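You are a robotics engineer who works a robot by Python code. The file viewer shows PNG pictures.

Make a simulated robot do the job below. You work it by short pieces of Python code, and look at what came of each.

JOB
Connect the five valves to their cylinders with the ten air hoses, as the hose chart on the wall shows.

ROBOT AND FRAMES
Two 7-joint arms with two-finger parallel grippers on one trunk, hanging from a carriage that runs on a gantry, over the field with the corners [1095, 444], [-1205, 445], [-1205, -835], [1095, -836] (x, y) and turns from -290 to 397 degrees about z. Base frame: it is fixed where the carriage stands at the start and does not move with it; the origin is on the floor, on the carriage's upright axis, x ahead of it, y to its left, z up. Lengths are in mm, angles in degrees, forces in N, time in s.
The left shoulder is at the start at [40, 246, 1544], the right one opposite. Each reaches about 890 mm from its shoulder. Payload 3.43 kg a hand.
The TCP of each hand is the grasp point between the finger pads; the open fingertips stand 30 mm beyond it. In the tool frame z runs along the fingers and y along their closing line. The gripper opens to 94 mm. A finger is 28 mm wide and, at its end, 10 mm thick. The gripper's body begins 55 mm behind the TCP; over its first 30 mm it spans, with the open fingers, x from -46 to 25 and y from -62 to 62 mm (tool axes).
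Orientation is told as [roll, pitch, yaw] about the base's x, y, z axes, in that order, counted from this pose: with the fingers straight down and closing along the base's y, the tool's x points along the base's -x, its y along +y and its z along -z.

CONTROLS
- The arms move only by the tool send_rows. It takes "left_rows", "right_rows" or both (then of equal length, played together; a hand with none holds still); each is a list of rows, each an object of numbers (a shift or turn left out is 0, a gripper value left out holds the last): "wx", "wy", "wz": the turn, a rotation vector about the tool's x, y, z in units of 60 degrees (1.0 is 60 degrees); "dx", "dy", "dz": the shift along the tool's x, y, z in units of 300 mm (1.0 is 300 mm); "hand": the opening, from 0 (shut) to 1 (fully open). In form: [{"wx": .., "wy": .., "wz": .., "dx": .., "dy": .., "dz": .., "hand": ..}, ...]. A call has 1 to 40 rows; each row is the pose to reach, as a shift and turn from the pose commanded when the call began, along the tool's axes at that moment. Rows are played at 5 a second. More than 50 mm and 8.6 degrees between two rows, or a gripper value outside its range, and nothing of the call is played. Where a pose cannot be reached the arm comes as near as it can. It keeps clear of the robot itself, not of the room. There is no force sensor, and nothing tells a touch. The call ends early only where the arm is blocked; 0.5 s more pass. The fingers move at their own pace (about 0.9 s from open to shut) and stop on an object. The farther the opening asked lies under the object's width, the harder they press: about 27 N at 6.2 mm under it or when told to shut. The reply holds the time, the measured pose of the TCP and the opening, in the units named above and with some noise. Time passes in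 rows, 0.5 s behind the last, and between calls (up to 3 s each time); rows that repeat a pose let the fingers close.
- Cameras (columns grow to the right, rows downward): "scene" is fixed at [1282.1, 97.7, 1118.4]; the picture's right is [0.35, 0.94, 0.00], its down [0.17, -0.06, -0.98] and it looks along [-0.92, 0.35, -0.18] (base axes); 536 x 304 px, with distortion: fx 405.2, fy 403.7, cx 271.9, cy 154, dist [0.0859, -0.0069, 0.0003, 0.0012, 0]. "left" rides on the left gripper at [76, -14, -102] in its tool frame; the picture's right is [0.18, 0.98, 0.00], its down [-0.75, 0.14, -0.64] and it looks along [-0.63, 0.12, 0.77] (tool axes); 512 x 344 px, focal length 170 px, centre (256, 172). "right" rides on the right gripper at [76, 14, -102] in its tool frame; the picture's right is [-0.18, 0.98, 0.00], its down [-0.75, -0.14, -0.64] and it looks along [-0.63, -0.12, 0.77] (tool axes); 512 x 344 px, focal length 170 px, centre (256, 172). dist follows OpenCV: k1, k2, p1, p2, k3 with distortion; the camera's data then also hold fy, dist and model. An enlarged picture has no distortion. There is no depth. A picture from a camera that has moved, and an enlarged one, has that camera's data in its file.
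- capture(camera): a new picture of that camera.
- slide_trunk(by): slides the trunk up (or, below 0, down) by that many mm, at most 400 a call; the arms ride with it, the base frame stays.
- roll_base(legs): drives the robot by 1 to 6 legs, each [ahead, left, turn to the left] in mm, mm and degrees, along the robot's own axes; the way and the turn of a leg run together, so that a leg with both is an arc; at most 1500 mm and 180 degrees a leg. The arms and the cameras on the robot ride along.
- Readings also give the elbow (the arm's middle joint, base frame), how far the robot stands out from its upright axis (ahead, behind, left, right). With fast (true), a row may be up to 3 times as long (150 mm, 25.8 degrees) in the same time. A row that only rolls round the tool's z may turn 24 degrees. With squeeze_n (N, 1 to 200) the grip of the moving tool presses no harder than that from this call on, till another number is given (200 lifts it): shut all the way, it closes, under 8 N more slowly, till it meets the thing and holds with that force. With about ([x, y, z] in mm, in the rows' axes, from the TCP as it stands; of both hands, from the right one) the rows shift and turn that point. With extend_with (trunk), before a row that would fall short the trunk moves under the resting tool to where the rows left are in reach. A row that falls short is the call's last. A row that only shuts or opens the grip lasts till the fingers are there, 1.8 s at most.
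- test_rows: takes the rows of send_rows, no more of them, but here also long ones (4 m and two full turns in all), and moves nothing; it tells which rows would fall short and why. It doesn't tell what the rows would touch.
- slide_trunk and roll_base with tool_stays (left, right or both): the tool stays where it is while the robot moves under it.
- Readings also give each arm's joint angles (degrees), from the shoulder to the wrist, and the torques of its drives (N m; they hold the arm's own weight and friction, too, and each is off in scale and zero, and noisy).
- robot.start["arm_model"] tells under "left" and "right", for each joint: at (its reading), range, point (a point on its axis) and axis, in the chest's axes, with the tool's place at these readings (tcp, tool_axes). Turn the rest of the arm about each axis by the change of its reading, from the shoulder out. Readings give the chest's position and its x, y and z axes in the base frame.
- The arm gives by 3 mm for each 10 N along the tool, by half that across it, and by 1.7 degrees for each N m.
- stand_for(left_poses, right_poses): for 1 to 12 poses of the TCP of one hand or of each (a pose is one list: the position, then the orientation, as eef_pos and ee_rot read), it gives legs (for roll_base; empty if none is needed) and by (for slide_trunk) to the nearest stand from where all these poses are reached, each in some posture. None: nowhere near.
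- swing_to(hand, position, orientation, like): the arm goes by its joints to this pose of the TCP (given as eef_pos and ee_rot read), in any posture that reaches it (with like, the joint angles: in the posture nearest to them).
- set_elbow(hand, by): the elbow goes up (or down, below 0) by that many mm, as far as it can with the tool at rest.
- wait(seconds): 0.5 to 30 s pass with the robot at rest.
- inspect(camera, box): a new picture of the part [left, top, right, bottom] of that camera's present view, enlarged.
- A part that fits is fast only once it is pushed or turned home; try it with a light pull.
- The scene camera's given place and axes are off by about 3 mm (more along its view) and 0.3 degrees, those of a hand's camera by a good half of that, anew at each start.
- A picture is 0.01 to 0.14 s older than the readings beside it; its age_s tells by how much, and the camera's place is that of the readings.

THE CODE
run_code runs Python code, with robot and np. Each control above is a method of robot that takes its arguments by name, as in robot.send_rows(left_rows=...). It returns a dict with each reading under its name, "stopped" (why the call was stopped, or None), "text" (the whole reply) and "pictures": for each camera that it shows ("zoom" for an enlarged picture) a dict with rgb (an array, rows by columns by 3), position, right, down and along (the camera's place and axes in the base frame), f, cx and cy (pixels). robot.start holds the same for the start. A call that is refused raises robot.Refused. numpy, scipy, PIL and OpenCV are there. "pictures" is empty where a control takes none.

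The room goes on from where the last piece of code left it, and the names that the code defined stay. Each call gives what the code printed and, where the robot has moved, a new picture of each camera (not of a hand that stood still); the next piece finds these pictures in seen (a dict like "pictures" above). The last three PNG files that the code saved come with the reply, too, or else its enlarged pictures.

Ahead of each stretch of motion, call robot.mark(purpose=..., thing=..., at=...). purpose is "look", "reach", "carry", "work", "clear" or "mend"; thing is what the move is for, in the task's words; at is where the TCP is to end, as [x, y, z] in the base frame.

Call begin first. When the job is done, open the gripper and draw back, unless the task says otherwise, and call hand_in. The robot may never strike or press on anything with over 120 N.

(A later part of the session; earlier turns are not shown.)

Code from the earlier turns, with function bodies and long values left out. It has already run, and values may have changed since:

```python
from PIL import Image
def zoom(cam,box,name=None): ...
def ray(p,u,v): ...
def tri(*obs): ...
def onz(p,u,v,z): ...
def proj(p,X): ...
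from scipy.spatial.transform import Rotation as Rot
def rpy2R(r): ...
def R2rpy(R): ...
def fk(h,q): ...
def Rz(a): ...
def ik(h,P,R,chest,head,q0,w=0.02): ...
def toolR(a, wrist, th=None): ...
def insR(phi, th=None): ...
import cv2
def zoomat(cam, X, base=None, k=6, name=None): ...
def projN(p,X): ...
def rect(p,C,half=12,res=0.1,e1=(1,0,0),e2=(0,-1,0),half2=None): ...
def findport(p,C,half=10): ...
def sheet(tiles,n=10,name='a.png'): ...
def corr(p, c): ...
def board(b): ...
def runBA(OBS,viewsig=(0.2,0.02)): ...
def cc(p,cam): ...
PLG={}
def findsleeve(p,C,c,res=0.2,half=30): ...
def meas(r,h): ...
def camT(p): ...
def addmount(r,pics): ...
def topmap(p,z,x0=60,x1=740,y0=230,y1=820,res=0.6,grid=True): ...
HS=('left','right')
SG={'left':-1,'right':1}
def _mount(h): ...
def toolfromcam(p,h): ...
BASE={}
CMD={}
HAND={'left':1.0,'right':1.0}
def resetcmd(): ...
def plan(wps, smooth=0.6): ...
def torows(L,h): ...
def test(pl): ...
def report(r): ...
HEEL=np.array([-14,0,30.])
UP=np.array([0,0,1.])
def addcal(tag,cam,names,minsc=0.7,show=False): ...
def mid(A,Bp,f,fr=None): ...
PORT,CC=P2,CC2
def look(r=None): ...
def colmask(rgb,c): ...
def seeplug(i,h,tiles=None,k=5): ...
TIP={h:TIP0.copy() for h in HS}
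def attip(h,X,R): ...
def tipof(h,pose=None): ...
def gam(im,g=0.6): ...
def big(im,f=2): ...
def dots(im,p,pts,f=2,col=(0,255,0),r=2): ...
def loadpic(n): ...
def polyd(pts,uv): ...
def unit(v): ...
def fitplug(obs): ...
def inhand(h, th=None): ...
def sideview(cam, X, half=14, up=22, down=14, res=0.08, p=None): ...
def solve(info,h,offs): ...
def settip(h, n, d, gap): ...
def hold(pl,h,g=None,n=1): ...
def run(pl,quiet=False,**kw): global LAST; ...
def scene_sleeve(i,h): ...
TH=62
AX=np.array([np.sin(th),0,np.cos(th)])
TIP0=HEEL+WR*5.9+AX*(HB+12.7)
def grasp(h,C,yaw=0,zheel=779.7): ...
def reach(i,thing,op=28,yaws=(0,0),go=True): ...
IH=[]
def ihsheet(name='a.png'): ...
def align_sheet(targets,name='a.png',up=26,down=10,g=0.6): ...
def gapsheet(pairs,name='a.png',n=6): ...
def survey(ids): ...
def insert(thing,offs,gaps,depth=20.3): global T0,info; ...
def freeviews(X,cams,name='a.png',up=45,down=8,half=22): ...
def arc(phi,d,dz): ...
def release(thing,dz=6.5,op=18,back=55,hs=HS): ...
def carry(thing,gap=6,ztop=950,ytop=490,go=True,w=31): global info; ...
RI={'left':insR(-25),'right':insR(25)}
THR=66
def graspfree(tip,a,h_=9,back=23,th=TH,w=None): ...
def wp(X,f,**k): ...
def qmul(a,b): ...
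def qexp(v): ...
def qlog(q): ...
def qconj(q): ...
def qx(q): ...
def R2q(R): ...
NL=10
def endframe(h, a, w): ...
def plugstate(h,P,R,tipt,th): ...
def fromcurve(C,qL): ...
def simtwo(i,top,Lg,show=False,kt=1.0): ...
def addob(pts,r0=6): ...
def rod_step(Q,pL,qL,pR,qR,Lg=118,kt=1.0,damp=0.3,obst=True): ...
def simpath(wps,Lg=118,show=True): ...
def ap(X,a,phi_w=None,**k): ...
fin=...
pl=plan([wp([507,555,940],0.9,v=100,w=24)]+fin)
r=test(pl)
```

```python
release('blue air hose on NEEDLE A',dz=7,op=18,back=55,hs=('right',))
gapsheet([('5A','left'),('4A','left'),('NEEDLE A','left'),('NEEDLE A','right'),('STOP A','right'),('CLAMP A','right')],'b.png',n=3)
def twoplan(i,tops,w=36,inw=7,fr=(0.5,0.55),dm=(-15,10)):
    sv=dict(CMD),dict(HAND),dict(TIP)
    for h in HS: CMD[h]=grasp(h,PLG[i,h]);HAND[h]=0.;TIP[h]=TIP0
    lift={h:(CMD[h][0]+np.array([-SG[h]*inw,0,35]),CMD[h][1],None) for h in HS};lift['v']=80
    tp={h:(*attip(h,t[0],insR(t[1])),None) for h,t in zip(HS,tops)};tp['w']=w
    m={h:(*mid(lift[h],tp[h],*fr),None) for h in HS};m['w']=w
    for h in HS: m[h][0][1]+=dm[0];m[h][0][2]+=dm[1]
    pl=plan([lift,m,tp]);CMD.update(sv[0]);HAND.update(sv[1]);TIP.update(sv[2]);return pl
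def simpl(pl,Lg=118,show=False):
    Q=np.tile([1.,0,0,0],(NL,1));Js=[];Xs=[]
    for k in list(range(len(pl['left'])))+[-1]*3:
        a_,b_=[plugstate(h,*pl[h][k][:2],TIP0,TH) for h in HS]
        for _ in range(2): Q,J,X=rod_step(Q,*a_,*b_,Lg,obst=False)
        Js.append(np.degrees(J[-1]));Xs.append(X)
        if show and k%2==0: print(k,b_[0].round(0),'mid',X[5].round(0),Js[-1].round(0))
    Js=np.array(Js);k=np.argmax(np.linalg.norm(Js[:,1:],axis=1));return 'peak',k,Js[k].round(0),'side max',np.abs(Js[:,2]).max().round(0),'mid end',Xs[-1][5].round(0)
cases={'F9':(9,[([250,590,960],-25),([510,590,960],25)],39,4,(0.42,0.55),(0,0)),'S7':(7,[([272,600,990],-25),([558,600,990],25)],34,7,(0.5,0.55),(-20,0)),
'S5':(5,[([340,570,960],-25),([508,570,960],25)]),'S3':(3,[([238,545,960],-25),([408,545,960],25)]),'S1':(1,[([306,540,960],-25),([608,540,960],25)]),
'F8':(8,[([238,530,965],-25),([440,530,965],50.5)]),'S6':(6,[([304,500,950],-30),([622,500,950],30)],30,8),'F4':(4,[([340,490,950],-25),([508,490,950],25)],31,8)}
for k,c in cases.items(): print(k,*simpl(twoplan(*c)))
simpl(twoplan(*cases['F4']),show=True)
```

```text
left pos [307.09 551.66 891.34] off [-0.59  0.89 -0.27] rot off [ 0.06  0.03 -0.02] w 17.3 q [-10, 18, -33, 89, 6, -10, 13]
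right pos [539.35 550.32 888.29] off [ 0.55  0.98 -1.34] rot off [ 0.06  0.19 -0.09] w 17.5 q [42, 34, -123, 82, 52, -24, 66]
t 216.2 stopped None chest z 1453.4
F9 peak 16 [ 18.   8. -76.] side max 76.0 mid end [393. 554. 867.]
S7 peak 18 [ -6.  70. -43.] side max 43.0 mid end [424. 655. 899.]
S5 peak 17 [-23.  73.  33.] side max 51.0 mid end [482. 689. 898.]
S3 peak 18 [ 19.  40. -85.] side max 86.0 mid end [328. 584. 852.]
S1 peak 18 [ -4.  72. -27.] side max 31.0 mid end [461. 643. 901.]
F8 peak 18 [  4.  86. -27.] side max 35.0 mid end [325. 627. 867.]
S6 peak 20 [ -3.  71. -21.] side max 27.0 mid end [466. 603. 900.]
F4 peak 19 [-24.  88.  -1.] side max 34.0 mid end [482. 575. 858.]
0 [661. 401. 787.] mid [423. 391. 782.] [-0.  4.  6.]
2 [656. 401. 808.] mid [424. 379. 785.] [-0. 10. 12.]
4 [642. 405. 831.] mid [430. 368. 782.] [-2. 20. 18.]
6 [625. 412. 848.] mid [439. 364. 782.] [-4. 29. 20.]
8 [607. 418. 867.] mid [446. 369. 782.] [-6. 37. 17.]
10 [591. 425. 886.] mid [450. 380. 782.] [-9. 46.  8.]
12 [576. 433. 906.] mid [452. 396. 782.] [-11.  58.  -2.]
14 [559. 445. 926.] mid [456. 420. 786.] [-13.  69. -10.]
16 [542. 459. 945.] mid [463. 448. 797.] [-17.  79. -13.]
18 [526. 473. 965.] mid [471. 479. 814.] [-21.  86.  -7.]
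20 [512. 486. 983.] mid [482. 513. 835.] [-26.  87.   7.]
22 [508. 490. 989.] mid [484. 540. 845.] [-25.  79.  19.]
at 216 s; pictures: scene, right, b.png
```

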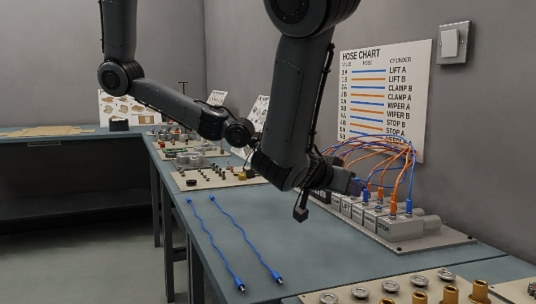

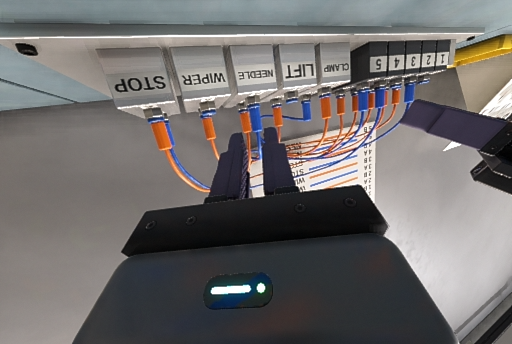

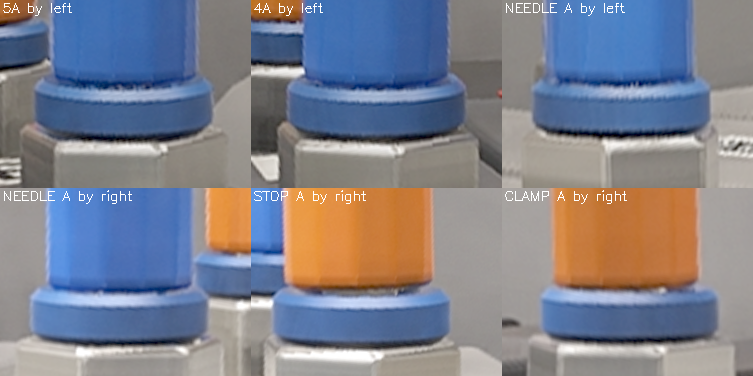

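```python
def symR(h,yaw,pitch,spin=0):
    # tip direction: outward, yawed toward the robot, pitched down; spin turns the wrist side about the plug toward the robot
    s=SG[h];y,p=np.radians([yaw,pitch]);hd=np.array([s*np.cos(y),-np.sin(y),0]);a=hd*np.cos(p)-UP*np.sin(p);w=hd*np.sin(p)+UP*np.cos(p)
    w=Rot.from_rotvec(a*np.radians(spin)*s).apply(w);return toolR(a,w,TH)
def sympath(i,keys,xc1,w=31,v=130,start=None):
    sv=dict(CMD),dict(HAND),dict(TIP)
    if start is None:
        for h in HS: CMD[h]=grasp(h,PLG[i,h]);HAND[h]=0.;TIP[h]=TIP0
    c0=(PLG[i,'left']+PLG[i,'right'])/2;wps=[]
    for span,dy,z,yaw,pitch,spin,fx in keys:
        d={'w':w,'v':v}
        for h in HS:
            R=symR(h,yaw,pitch,spin);back=np.array([c0[0]+(xc1-c0[0])*fx+SG[h]*span/2,c0[1]+dy,z])
            d[h]=(back-R@(TIP[h]-AX*38.7),R,None)
        wps.append(d)
    pl=plan(wps);CMD.update(sv[0]);HAND.update(sv[1]);TIP.update(sv[2]);return pl
print(np.abs(symR('right',65,90)-insR(25)).max(),np.abs(symR('left',65,90)-insR(-25)).max())
for span,xc,i in ((254,331,2),(286,415,0)):
  for nm,keys in {
   'lowU':[(468,0,802,8,3,0,0),(370,5,812,55,15,0,0.1),(span+10,15,830,72,50,0,0.3),(span,40,865,65,90,0,0.5),(span,150,930,65,90,0,1)],
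   'lowArch':[(468,0,802,0,6,0,0),(400,0,825,15,45,0,0.1),(span+30,10,845,40,75,0,0.3),(span,40,865,65,90,0,0.5),(span,150,930,65,90,0,1)],
   'lowMix':[(468,0,802,4,5,0,0),(385,0,820,40,32,0,0.1),(span+20,10,840,60,65,0,0.3),(span,40,865,65,90,0,0.5),(span,150,930,65,90,0,1)]}.items():
    pl=sympath(i,keys,xc)
    for Lg in (110,125): print(span,nm,Lg,len(pl['left']),*simpl(pl,Lg))
```

```text
1.1102230246251565e-16 1.1102230246251565e-16
254 lowU 110 31 peak 23 [-1. 62. 14.] side max 44.0 mid end [331. 641. 906.]
254 lowU 125 31 peak 23 [-1. 56. 14.] side max 44.0 mid end [332. 643. 946.]
254 lowArch 110 27 peak 25 [-0. 58. 13.] side max 31.0 mid end [331. 640. 901.]
254 lowArch 125 27 peak 25 [-0. 47. 14.] side max 29.0 mid end [333. 643. 943.]
254 lowMix 110 27 peak 20 [-2. 60. 14.] side max 42.0 mid end [332. 641. 906.]
254 lowMix 125 27 peak 20 [-2. 53. 15.] side max 40.0 mid end [333. 643. 944.]
286 lowU 110 30 peak 23 [ 0. 64.  3.] side max 46.0 mid end [414. 566. 908.]
286 lowU 125 30 peak 23 [ 0. 58.  4.] side max 46.0 mid end [414. 568. 946.]
286 lowArch 110 27 peak 26 [ 0. 60.  1.] side max 33.0 mid end [411. 563. 896.]
286 lowArch 125 27 peak 26 [ 0. 50.  4.] side max 30.0 mid end [413. 568. 938.]
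286 lowMix 110 27 peak 20 [-0. 62.  0.] side max 43.0 mid end [413. 566. 906.]
286 lowMix 125 27 peak 20 [-0. 55.  2.] side max 41.0 mid end [414. 568. 942.]
at 216 s; pictures: none, as the robot has not moved
```

```python
TH=66;HB=25.3
th=np.radians(TH);AX=np.array([np.sin(th),0,np.cos(th)]);WR=np.array([np.cos(th),0,-np.sin(th)])
TIP0=HEEL+WR*5.9+AX*(HB+12.7)
PLG[2,'left']=np.array([172.2,329.8,786]);PLG[2,'right']=np.array([677.6,330.6,786])
print([scene_sleeve(2,h) for h in HS])
pl=reach(2,'blue air hose for valve 1A',go=False)
# whole next carry, tested ahead from the grasp
keys=[(468,0,802,0,6,0,0),(400,5,825,15,45,0,0.1),(284,25,845,40,75,0,0.3),(254,60,865,65,90,0,0.55),(254,160,945,65,90,0,1)]
p2=sympath(2,keys,331)
r=robot.test_rows(**{h+'_rows':torows(pl[h][1::2]+p2[h][::2]+p2[h][-1:],h) for h in HS});print(r['text'])
```

```text
[(array([174.48, 330.36, 786.  ]), 610.6), (array([675.26, 331.13, 786.  ]), 421.96000000000004)]
test: 21 rows every row is in reach
every row is in reach
at 216 s; pictures: scene, 876_zoom.png, 877_zoom.png
```

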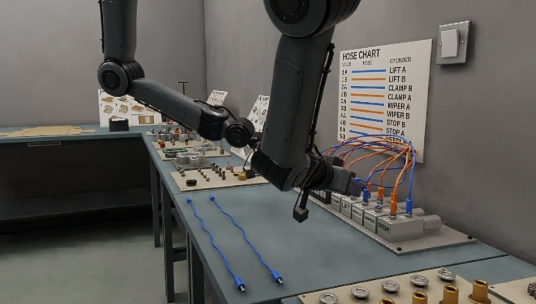

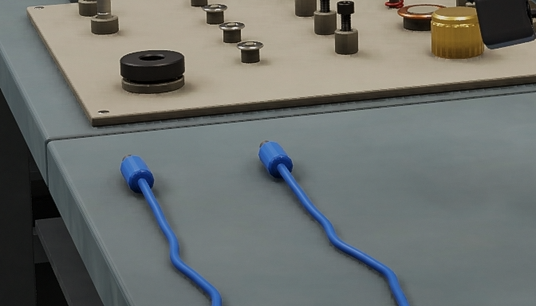

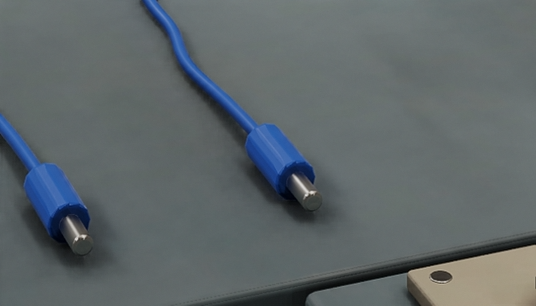

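```python
reach(2,'blue air hose for valve 1A');ihsheet();survey((0,))
```

```text
test: 21 rows every row is in reach
left pos [183.49 328.34 813.5 ] off [-0.42 -1.46  0.7 ] rot off [-0.    0.19  0.  ] w 10.7 q [-2, 29, -48, 93, -45, -88, 4]
right pos [666.57 331.13 813.31] off [0.68 0.53 0.51] rot off [-0.06 -0.01 -0.1 ] w 10.3 q [53, 25, -125, 91, -66, -42, 77]
t 221.1 stopped None chest z 1453.0
left 0 [171.7  264.52] cmd [172.39 265.44] -0.5 320
right 0 [678.16 265.08] cmd [677.39 264.87] 0.9 324
at 221 s; pictures: scene, right, left, a.png
```

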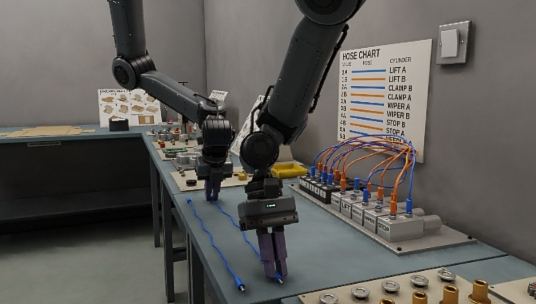

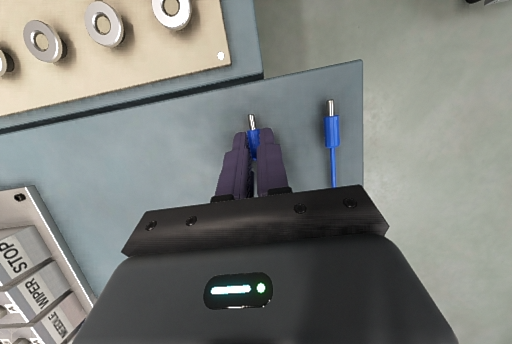

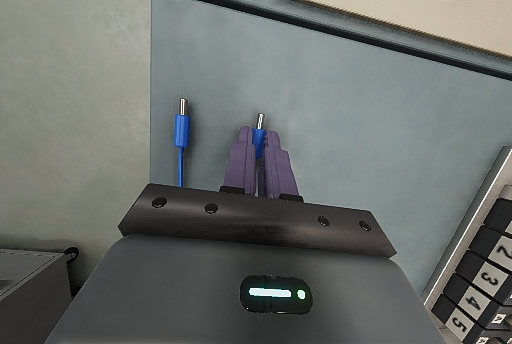

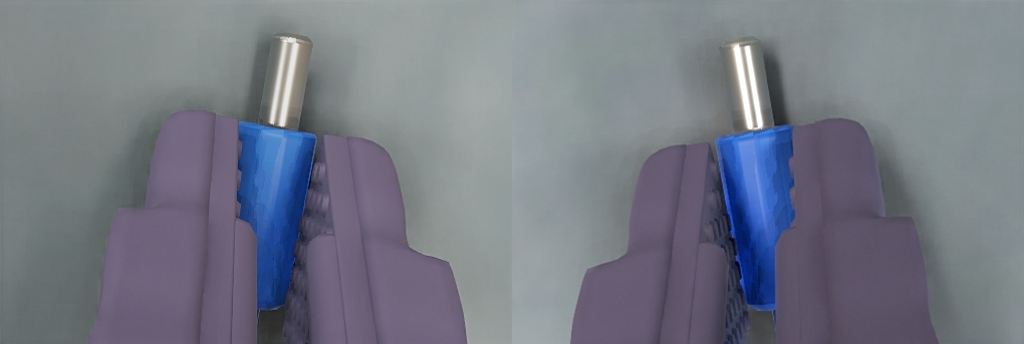

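```python
TG={'left':'1A','right':'LIFT A'};RI={'left':insR(-25),'right':insR(25)}
TIP['left']=TIP0+np.array([0,0.1,0])+AX*1.3;TIP['right']=TIP0+np.array([0,-1.4,0])+AX*2.3
robot.mark(purpose='carry',thing='blue air hose to valve 1A and cylinder LIFT A',at=[float(x) for x in attip('right',PORT['LIFT A']+UP*6,RI['right'])[0]])
pl=sympath(2,keys,331,start=True,v=115);r=test(pl)
print([round(min((P+R@TIP[h])[2] for P,R,_ in pl[h][1:]),1) for h in HS],[round(min((P+R@np.array([76,0,-102]))[2] for P,R,_ in pl[h]),1) for h in HS])
if 'every row' in r['text']:
    run(pl);IH.append([inhand(h) for h in HS]);ihsheet()
    Image.fromarray(big(gam(zoom('scene',[250,70,450,230])['rgb'],0.8))).save('c.png')
```

```text
test: 28 rows every row is in reach
[np.float64(791.7), np.float64(791.7)] [np.float64(840.3), np.float64(841.3)]
left pos [191.91 466.25 944.39] off [-0.68  0.74 -0.62] rot off [ 0.05 -0.1  -0.28] w 10.6 q [-34, 22, -7, 107, -12, -2, 10]
right pos [468.7  465.65 945.6 ] off [ 0.48  0.7  -0.42] rot off [ 0.14 -0.15 -0.08] w 10.2 q [23, 37, -102, 101, 55, -26, 36]
t 227.2 stopped None chest z 1453.3
at 227 s; pictures: scene, right, left, a.png, c.png
```

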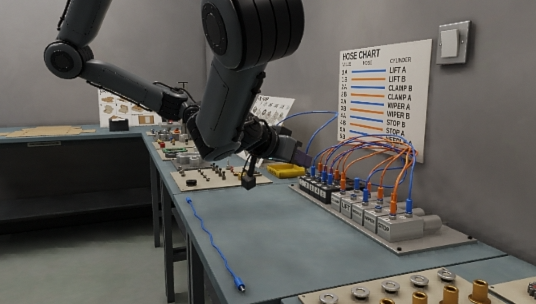

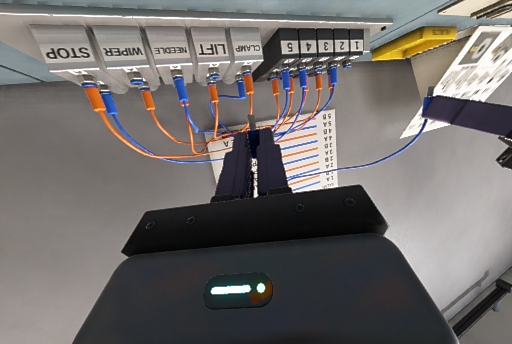

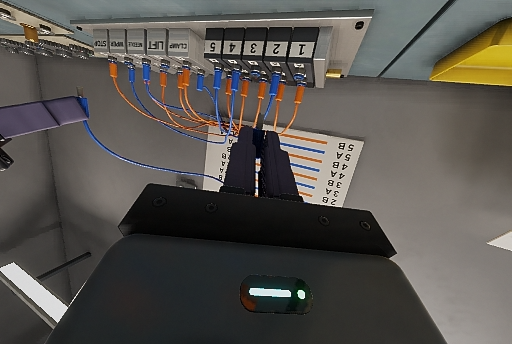

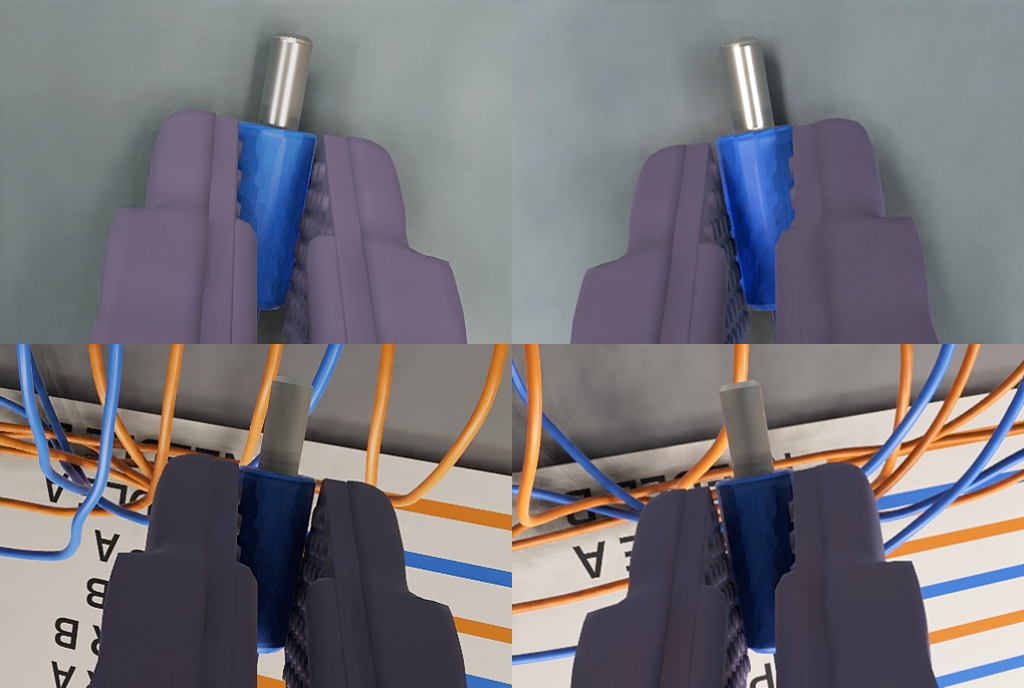

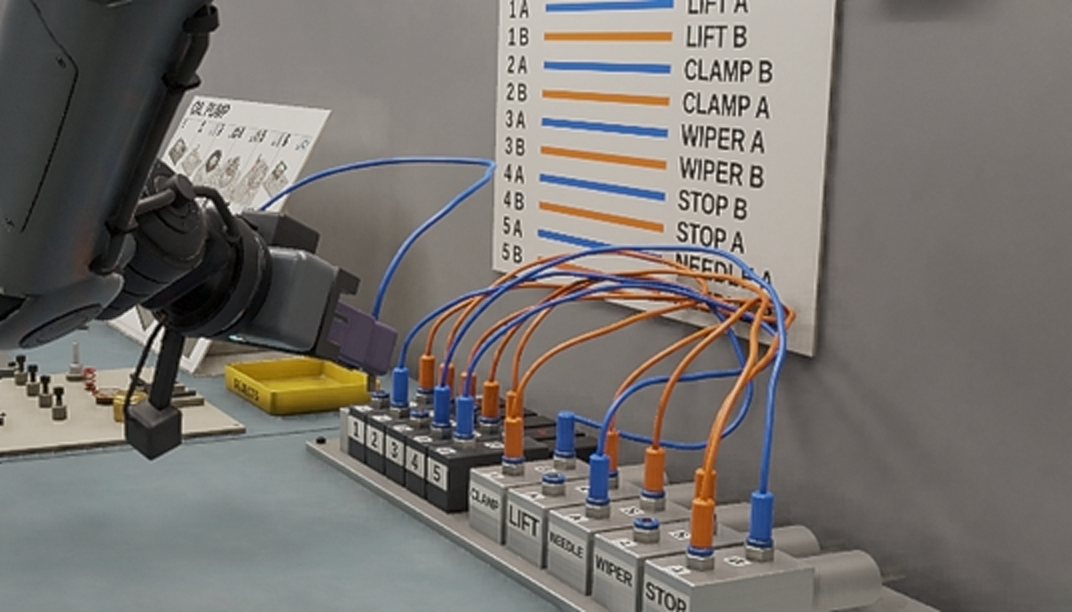

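```python
wd={h:-unit([RI[h][0,2],RI[h][1,2],0]) for h in HS}
def approach():
    m2={h:(*attip(h,PORT[TG[h]]+UP*28+wd[h]*12,RI[h]),None) for h in HS};m2['v']=125
    e={h:(*attip(h,PORT[TG[h]]+UP*6,RI[h]),None) for h in HS};e['v']=55
    return [m2,e]
pl=plan(approach());r=test(pl)
if 'every row' in r['text']:
    run(pl);info=align_sheet(TG)
```

```text
test: 11 rows every row is in reach
left pos [191.22 595.13 885.33] off [-1.09  0.09 -0.85] rot off [ 0.   -0.08 -0.23] w 10.6 q [-9, 18, -12, 80, -15, 1, 10]
right pos [468.05 595.13 886.18] off [ 0.15  0.52 -1.08] rot off [ 0.16 -0.12 -0.07] w 10.4 q [30, 27, -96, 74, 37, -18, 55]
t 229.6 stopped None chest z 1454.2
at 230 s; pictures: scene, right, left, a.png
```

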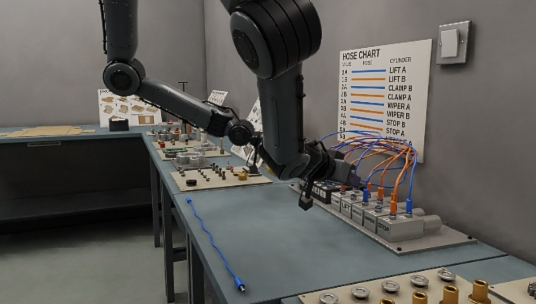

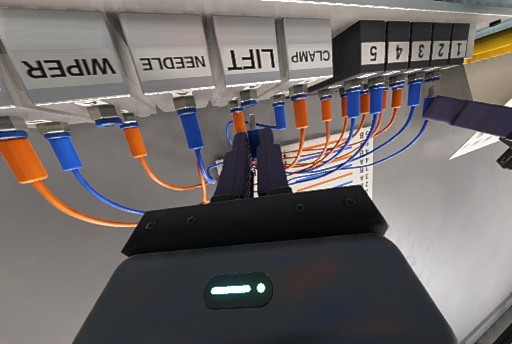

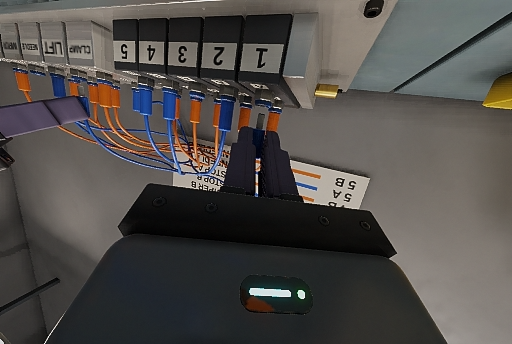

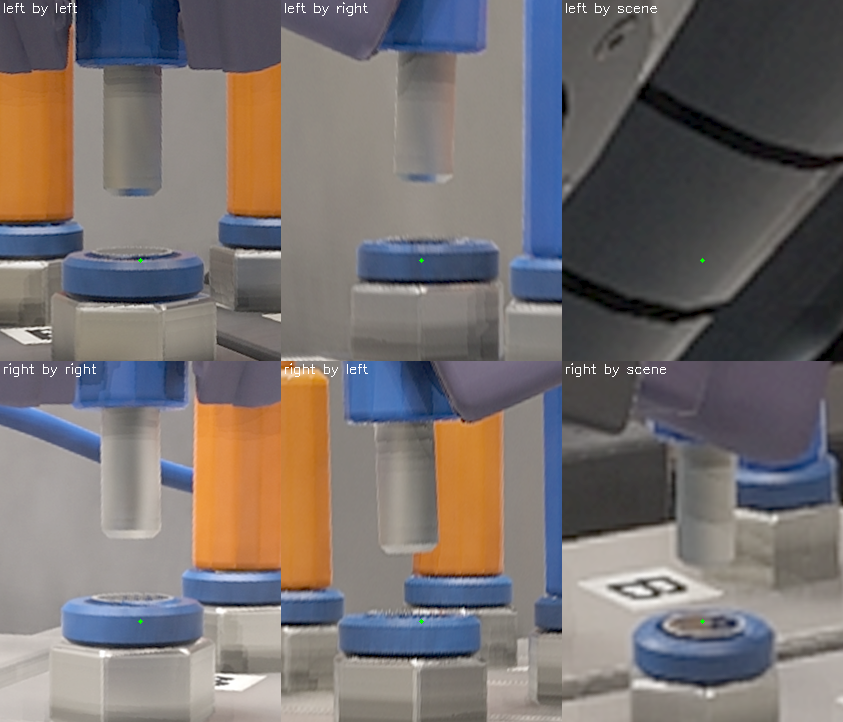

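```python
insert('push the blue hose ends into valve 1A and LIFT A',{'left':{'left':-0.05,'right':-0.45},'right':{'right':-0.1,'left':-0.1,'scene':0.2}},{'left':5.8,'right':6.1},depth=20.8)
```

```text
left offset [-0.2 -0.4] res [-0. -0.]
left TIP-TIP0 [1.55 0.11 0.2 ] a 1.500000000000233 w 0.4499382565061714
right offset [-0.06  0.15] res [ 0.09 -0.07 -0.11]
right TIP-TIP0 [ 1.94 -1.41  1.05] a 2.199999999999937 w -0.16591828450813007
left pos [192.13 594.76 865.54] off [-0.39 -0.68  5.96] rot off [ 1.1  -0.63 -0.47] w 10.7 q [-7, 17, -12, 74, -15, 6, 9]
right pos [467.55 596.63 865.55] off [-0.41  2.17  5.19] rot off [ 1.25  0.63 -0.1 ] w 10.3 q [28, 24, -95, 67, 39, -14, 56]
t 231.9 stopped None chest z 1454.5
left dtorque [-4.89 -0.24 -1.13 -6.68  0.32 -3.33 -0.08]
right dtorque [-6.54  0.84 -3.76 -5.03 -3.28 -1.6   0.02]
at 232 s; pictures: scene, right, left, a.png
```

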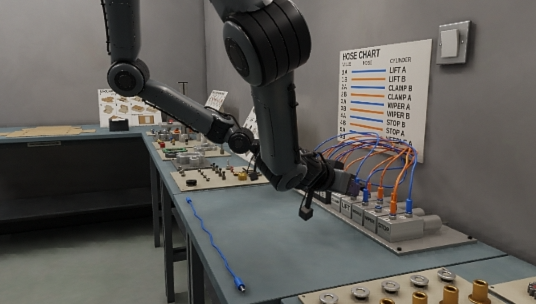

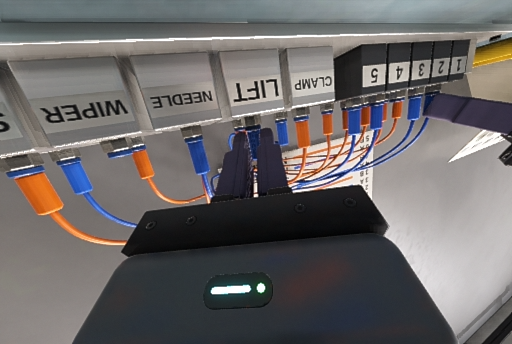

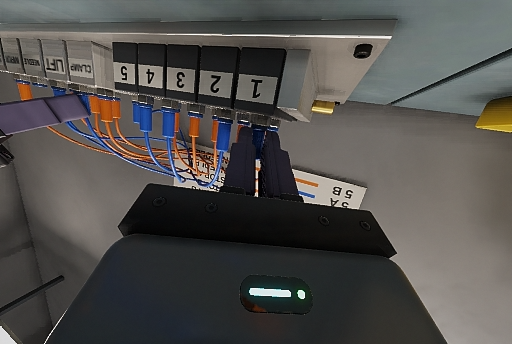

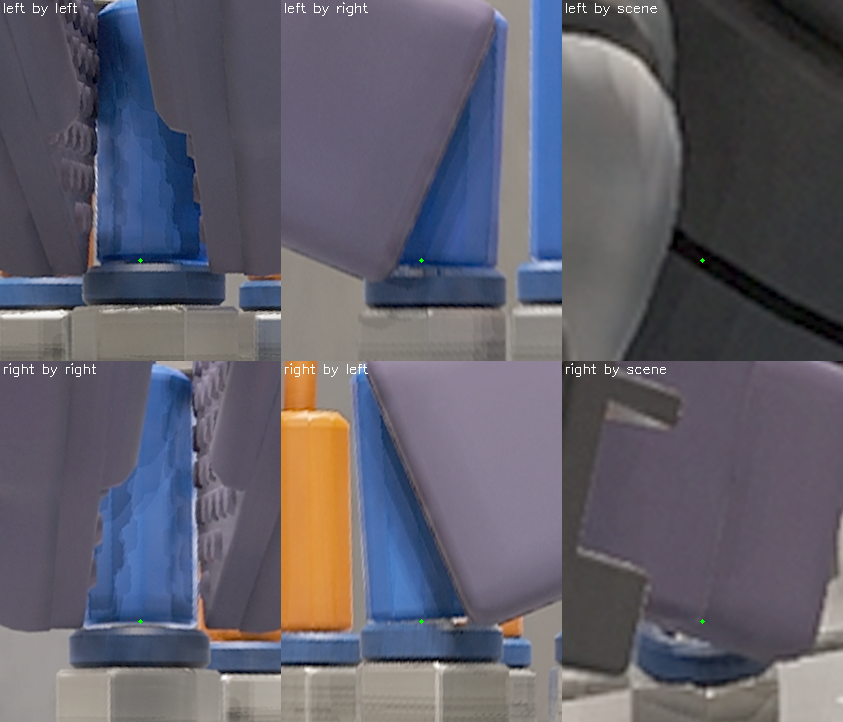

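```python
release('blue air hose on 1A and LIFT A',dz=7,op=18)
gapsheet([('1A','left'),('1A','right'),('1B','left'),('LIFT A','right'),('LIFT A','left'),('LIFT A','scene')],'a.png',3)
print({h:CMD[h][0] for h in HS})
```

```text
left pos [171.73 549.13 888.41] off [ 0.45 -0.78 -0.54] rot off [-0.3  -0.09  0.14] w 17.4 q [-17, 20, -9, 87, -15, 3, 11]
right pos [488.57 549.92 888.16] off [-0.63  0.99 -1.57] rot off [-0.11 -0.01 -0.14] w 17.6 q [27, 32, -98, 82, 42, -19, 51]
t 234.3 stopped None chest z 1452.6
{'left': array([171.28, 549.91, 888.95]), 'right': array([489.2 , 548.92, 889.73])}
at 234 s; pictures: scene, right, left, a.png
```

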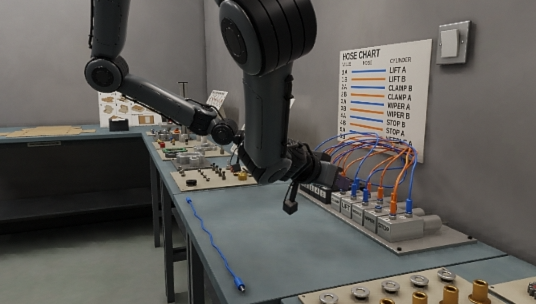

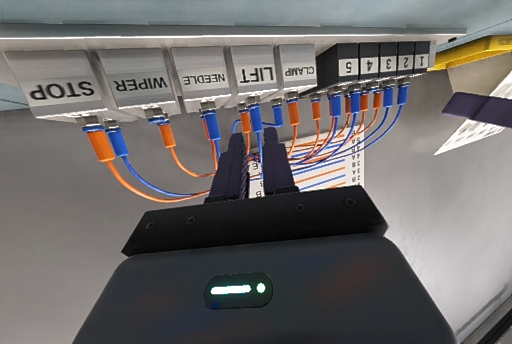

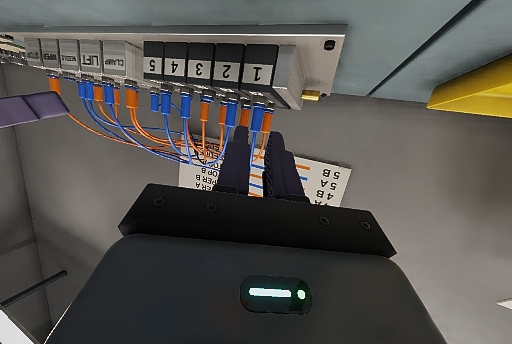

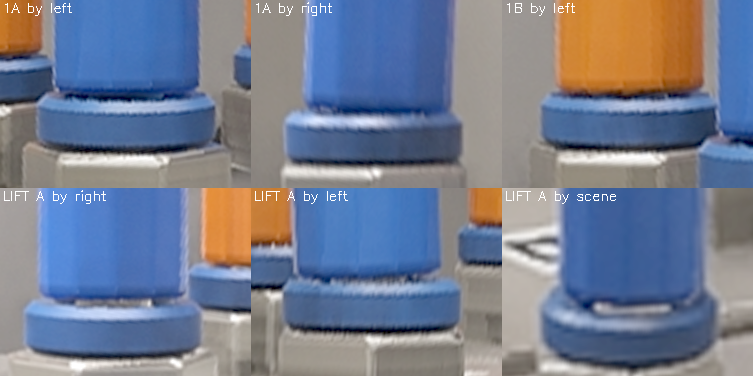

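```python
gapsheet([('LIFT A','right'),('NEEDLE A','right'),('CLAMP A','right'),('STOP A','right'),('LIFT B','right'),('WIPER B','right'),('LIFT A','scene'),('NEEDLE A','scene'),('CLAMP A','scene'),('STOP A','scene'),('STOP B','scene'),('WIPER B','scene')],'a.png',6)
im=Image.open('a.png') if 'Image' in globals() else None
```

```text
at 234 s; pictures: a.png
```

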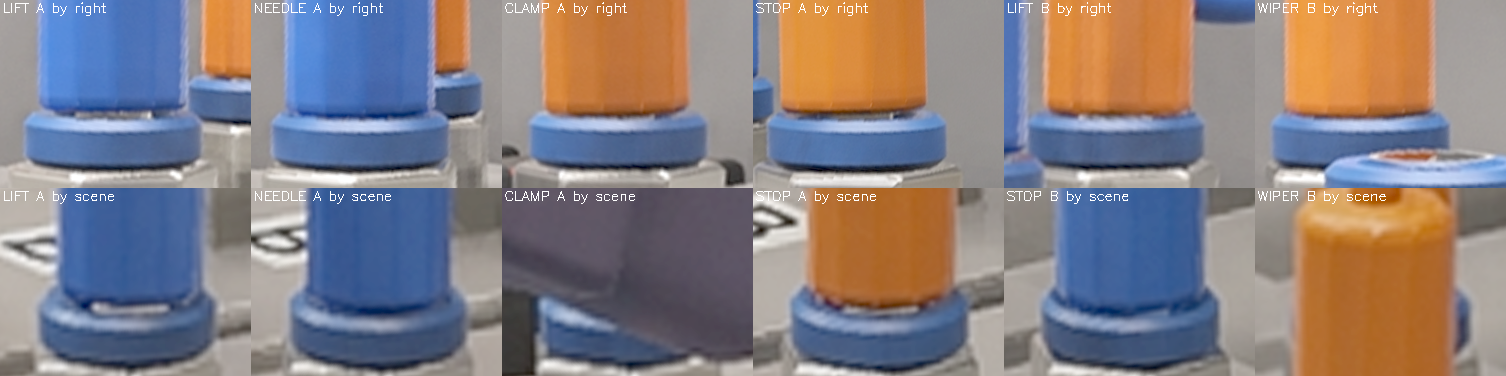

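```python
tiles=[]
for h in HS:
    try: print(h,scene_sleeve(0,h))
    except Exception as e: print(h,e)
    p=cc(zoomat('scene',PLG[0,h],BASE['scene']),'scene');im=p['rgb'].copy()
    u,v=projN(p,PLG[0,h]);cv2.circle(im,(int(u),int(v)),2,(255,0,0),-1);tiles.append(im)
sheet(tiles,2,'a.png')
pl=reach(0,'x',go=False)
```

```text
left (array([174.65, 264.58, 786.  ]), 605.0400000000001)
right (array([675.06, 265.28, 786.  ]), 388.88000000000005)
test: 21 rows every row is in reach
at 234 s; pictures: scene, a.png
```

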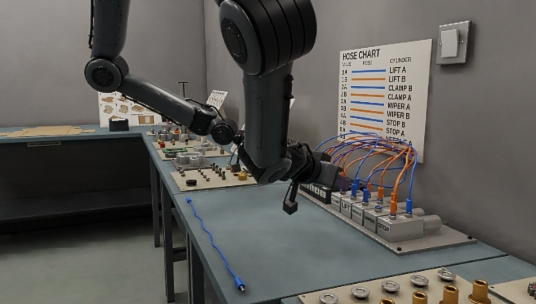

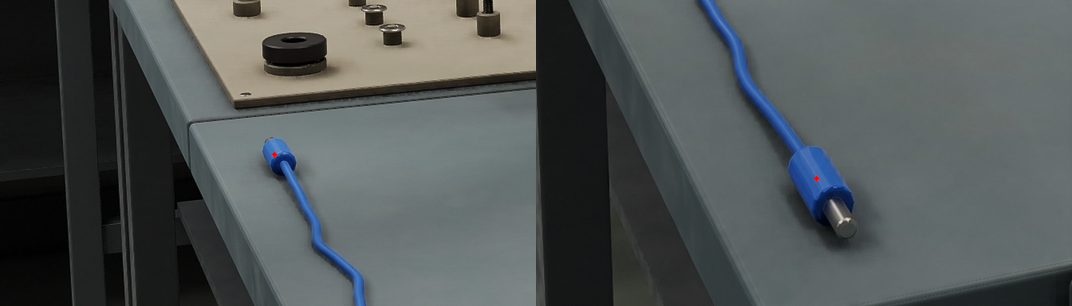

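```python
PLG[0,'left']=np.array([172.2,264.3,786.]);PLG[0,'right']=np.array([677.5,264.9,786.])
IHold=list(IH)
reach(0,'blue air hose for valve 3A')
IH.extend(IHold[:2]);ihsheet()
```

```text
test: 21 rows every row is in reach
left pos [183.31 266.32 813.83] off [-0.6   2.02  1.03] rot off [ 0.21 -0.02 -0.07] w 10.5 q [-6, 36, -59, 100, -21, -87, -6]
right pos [666.25 265.63 813.22] off [0.47 0.73 0.42] rot off [-0.08 -0.11  0.1 ] w 10.5 q [40, 32, -112, 95, -72, -56, 76]
t 239.4 stopped None chest z 1453.0
at 239 s; pictures: scene, right, left, a.png
```

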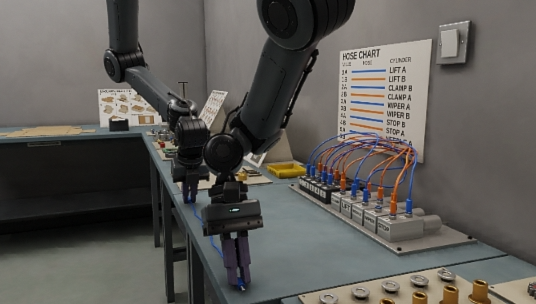

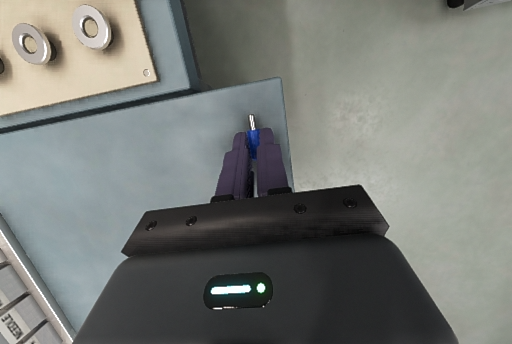

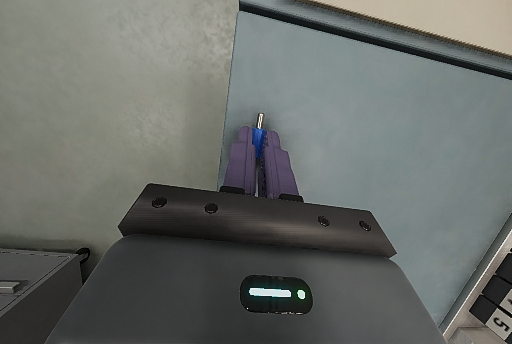

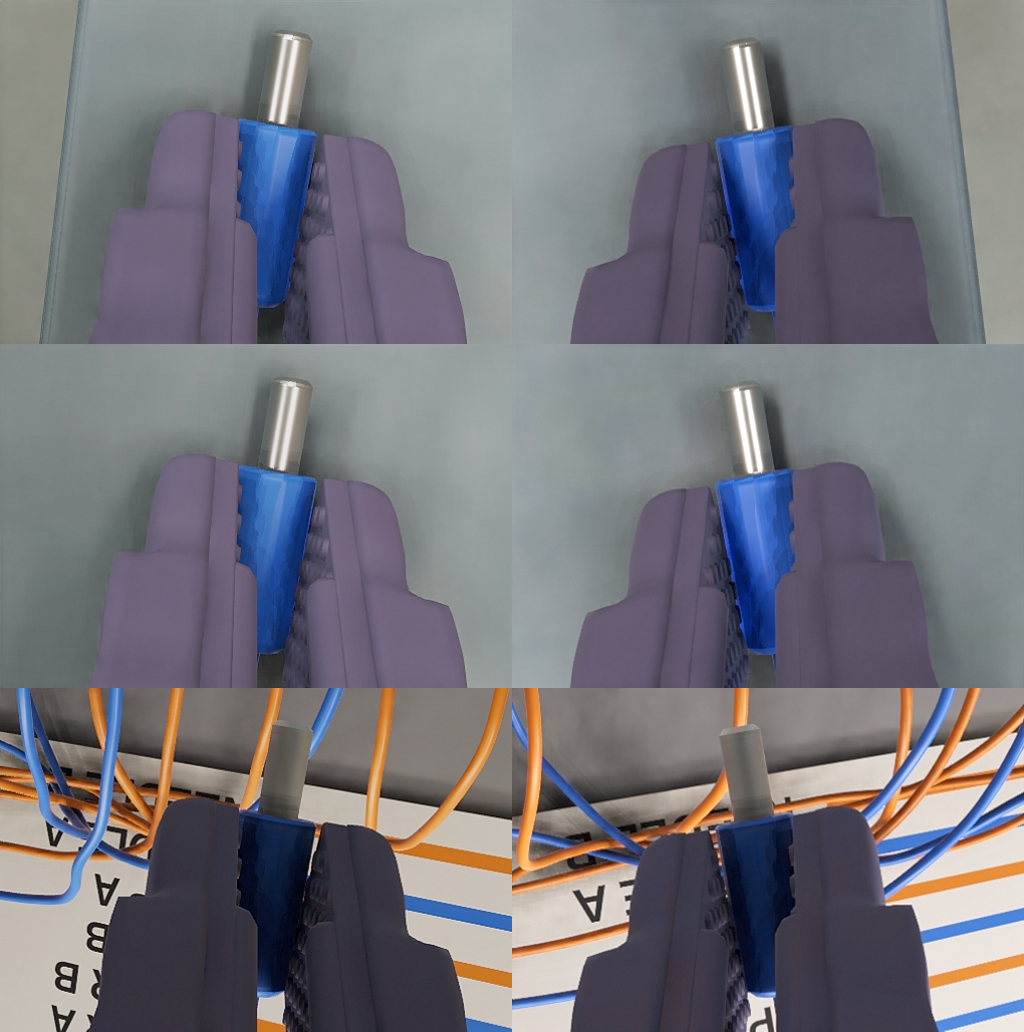

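```python
TG={'left':'3A','right':'WIPER A'};RI={'left':insR(-25),'right':insR(25)}
TIP['left']=TIP0+np.array([0,.1,0])+AX*1.3; TIP['right']=TIP0+np.array([0,-1.4,0])+AX*2.3
print(PORT['3A'],PORT['WIPER A'])
keys=[(468,0,802,0,6,0,0),(400,5,825,15,45,0,0.1),(316,35,845,40,75,0,0.3),(286,90,865,65,90,0,0.55),(286,225,945,65,90,0,1)]
pl=sympath(0,keys,415,start=True,v=115);r=test(pl)
if 'every row' in r['text']:
    robot.mark(purpose='carry',thing='blue air hose to valve 3A and WIPER A',at=[float(x) for x in attip('right',PORT['WIPER A']+UP*6,RI['right'])[0]])
    run(pl)
    IH[1:]=[[inhand(h) for h in HS]];ihsheet()
```

```text
[271.73 619.78 841.47] [557.68 619.92 841.54]
test: 29 rows every row is in reach
left pos [259.21 465.1  943.53] off [-1.39  0.2  -1.48] rot off [-0.02  0.05  0.16] w 10.5 q [-32, 14, -13, 108, -7, -6, 3]
right pos [568.14 465.13 945.25] off [-0.08  0.77 -0.76] rot off [-0.18  0.12  0.05] w 10.6 q [26, 51, -105, 104, 52, -18, 44]
t 245.6 stopped None chest z 1452.9
at 246 s; pictures: scene, right, left, a.png
```

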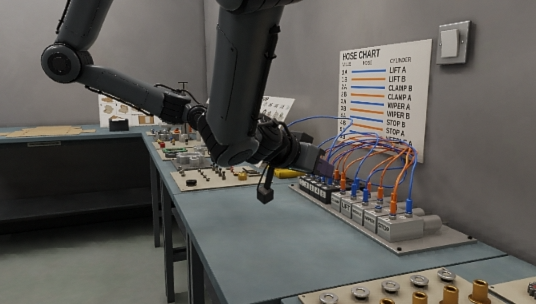

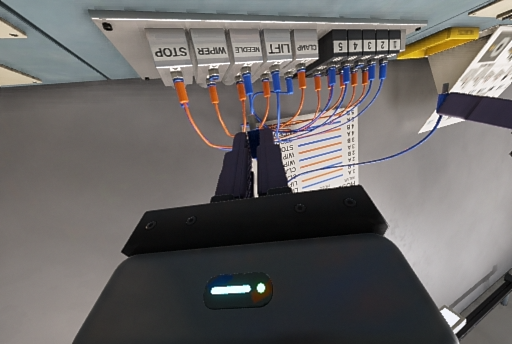

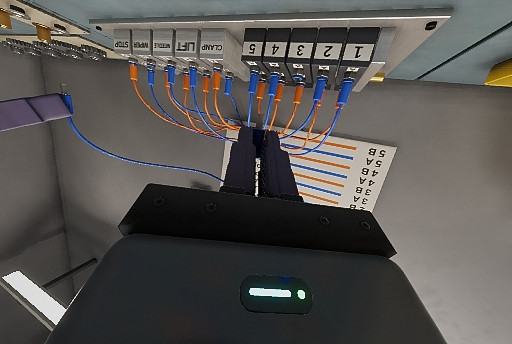

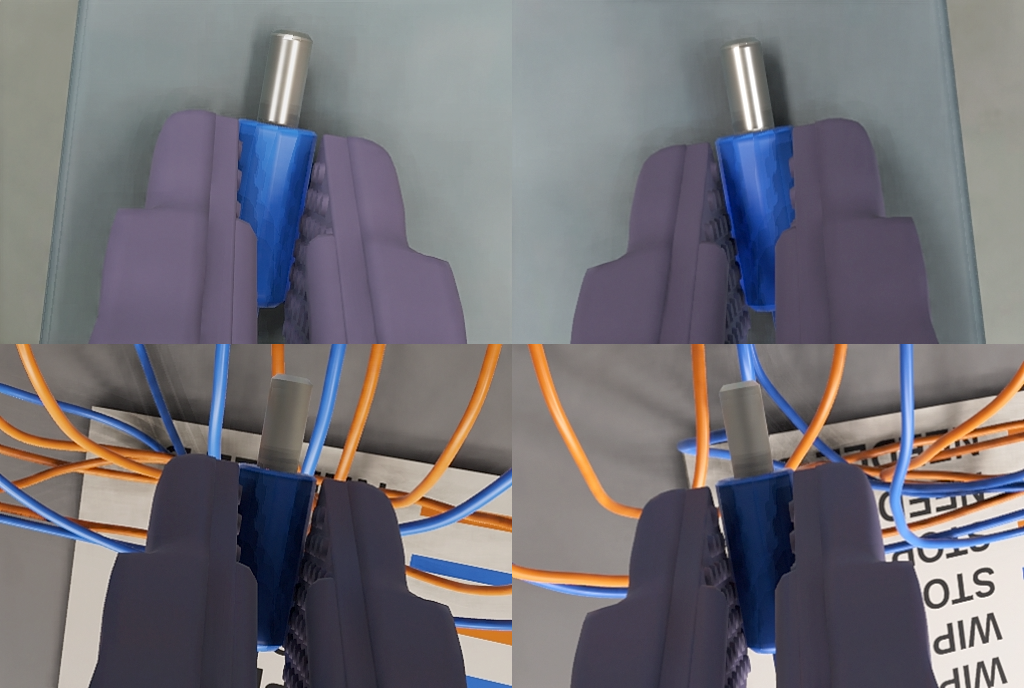

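```python
wd={h:-unit([RI[h][0,2],RI[h][1,2],0]) for h in HS}
pl=plan(approach());r=test(pl)
if 'every row' in r['text']:
    run(pl);info=align_sheet(TG)
```

```text
test: 11 rows every row is in reach
left pos [259.67 594.23 885.5 ] off [-0.65 -0.85 -0.68] rot off [-0.03  0.01  0.22] w 10.5 q [-9, 11, -14, 81, -11, -2, 5]
right pos [568.35 595.61 886.68] off [ 0.44  0.93 -0.57] rot off [-0.18  0.09  0.03] w 10.5 q [32, 38, -98, 78, 37, -12, 61]
t 248.6 stopped None chest z 1452.9
at 249 s; pictures: scene, right, left, a.png
```

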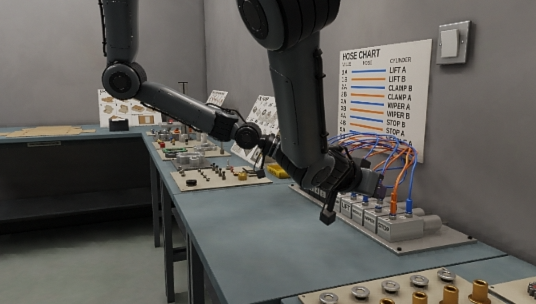

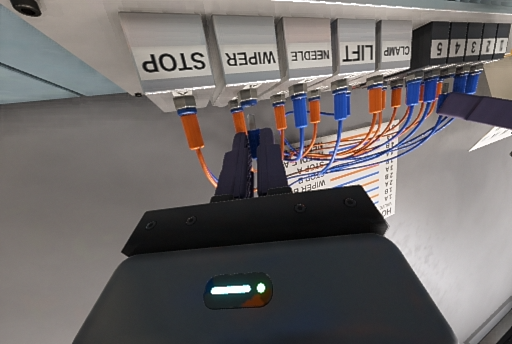

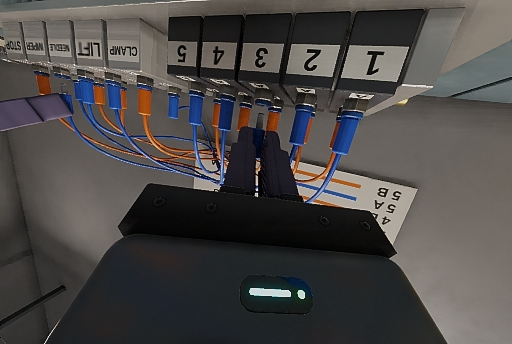

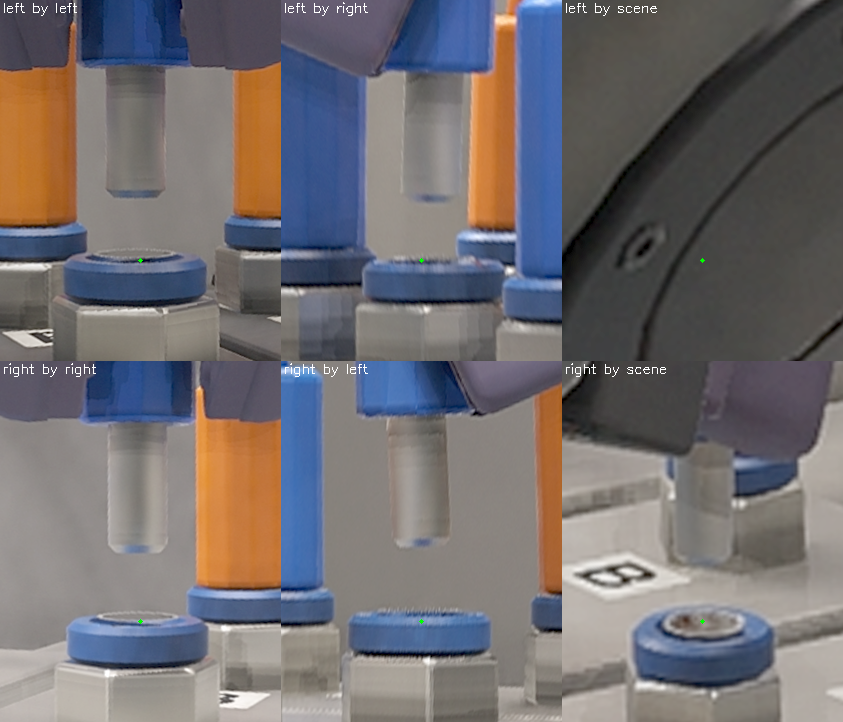

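```python
insert('push the blue air hose into 3A and WIPER A',{'left':{'left':0.0,'right':-0.2},'right':{'right':0.1,'left':0.2,'scene':0.0}},{'left':5.8,'right':6.5},depth=20.8)
```

```text
left offset [-0.07 -0.19] res [-0.  0.]
left TIP-TIP0 [1.45 0.08 0.43] a 1.5000000000002316 w 0.1994545878418239
right offset [ 0.17 -0.14] res [ 0.01 -0.01 -0.01]
right TIP-TIP0 [ 1.72 -1.49  0.55] a 1.799999999999958 w 0.19527010773546963
left pos [260.1  594.94 866.08] off [-0.29 -0.33  6.51] rot off [ 1.12 -0.44  0.18] w 10.5 q [-7, 10, -15, 75, -10, 3, 4]
right pos [568.57 596.34 865.81] off [0.83 1.52 5.85] rot off [ 1.02  0.65 -0.06] w 10.4 q [31, 35, -99, 70, 39, -8, 63]
t 250.8 stopped None chest z 1453.4
left dtorque [-3.77 -0.39 -1.3  -8.02  0.   -3.29 -0.05]
right dtorque [-5.85 -0.73 -3.76 -4.12 -3.96 -1.55  0.09]
at 251 s; pictures: scene, right, left, a.png
```

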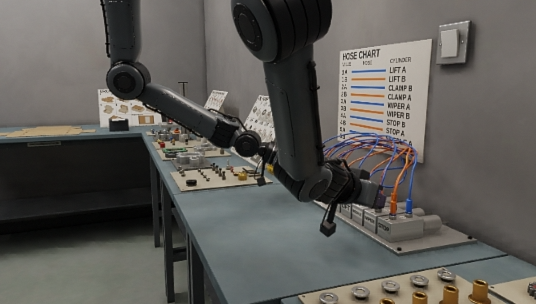

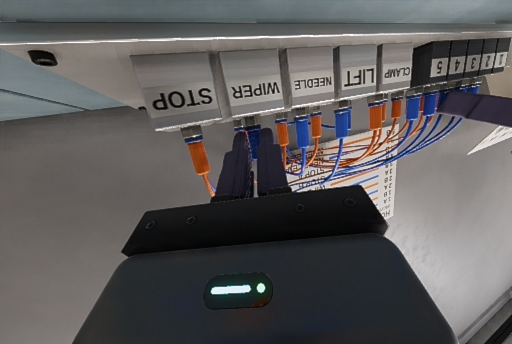

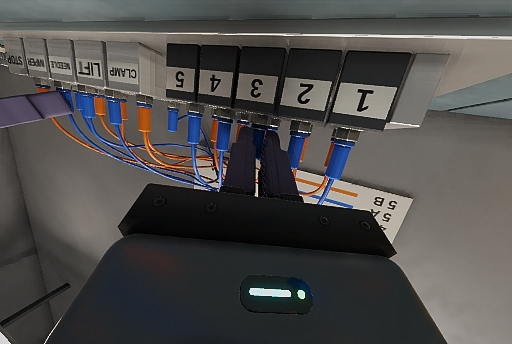

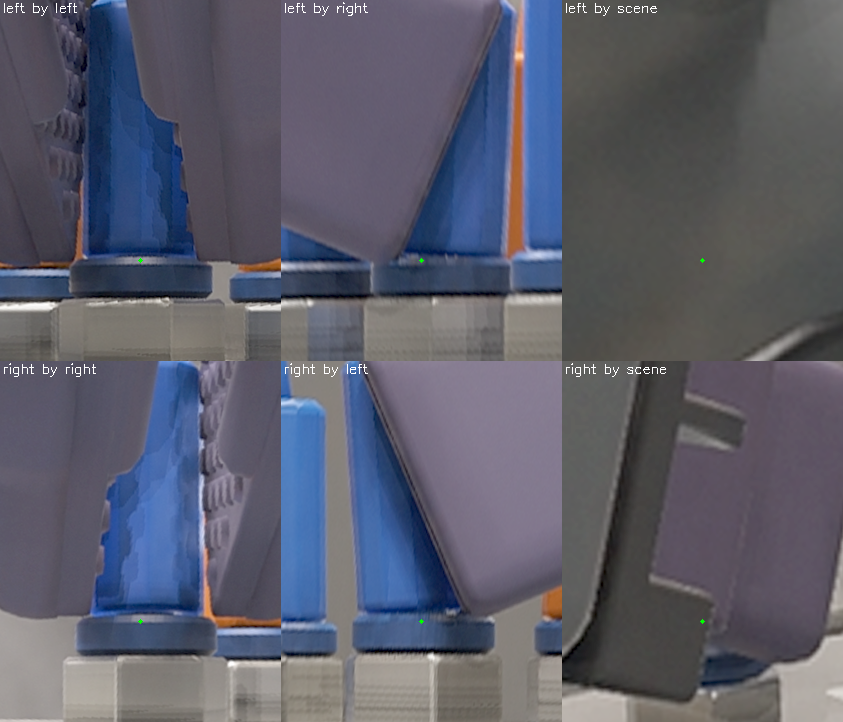

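```python
release('blue air hose on 3A and WIPER A',dz=7,op={'left':17,'right':18})
gapsheet([('1A','left'),('2A','left'),('3A','left'),('4A','left'),('5A','left'),('CLAMP A','left'),('LIFT A','right'),('NEEDLE A','right'),('WIPER A','right'),('STOP A','right'),('WIPER A','scene'),('WIPER A','left')],'a.png',6)
```

```text
left pos [239.07 549.52 889.08] off [-0.09 -0.21  0.13] rot off [ 0.05 -0.07  0.08] w 17.2 q [-16, 14, -13, 88, -11, -1, 6]
right pos [588.52 550.48 888.36] off [-0.45  1.2  -0.97] rot off [-0.11 -0.21 -0.09] w 17.5 q [30, 43, -101, 84, 42, -12, 58]
t 253.1 stopped None chest z 1452.7
at 253 s; pictures: scene, right, left, a.png
```

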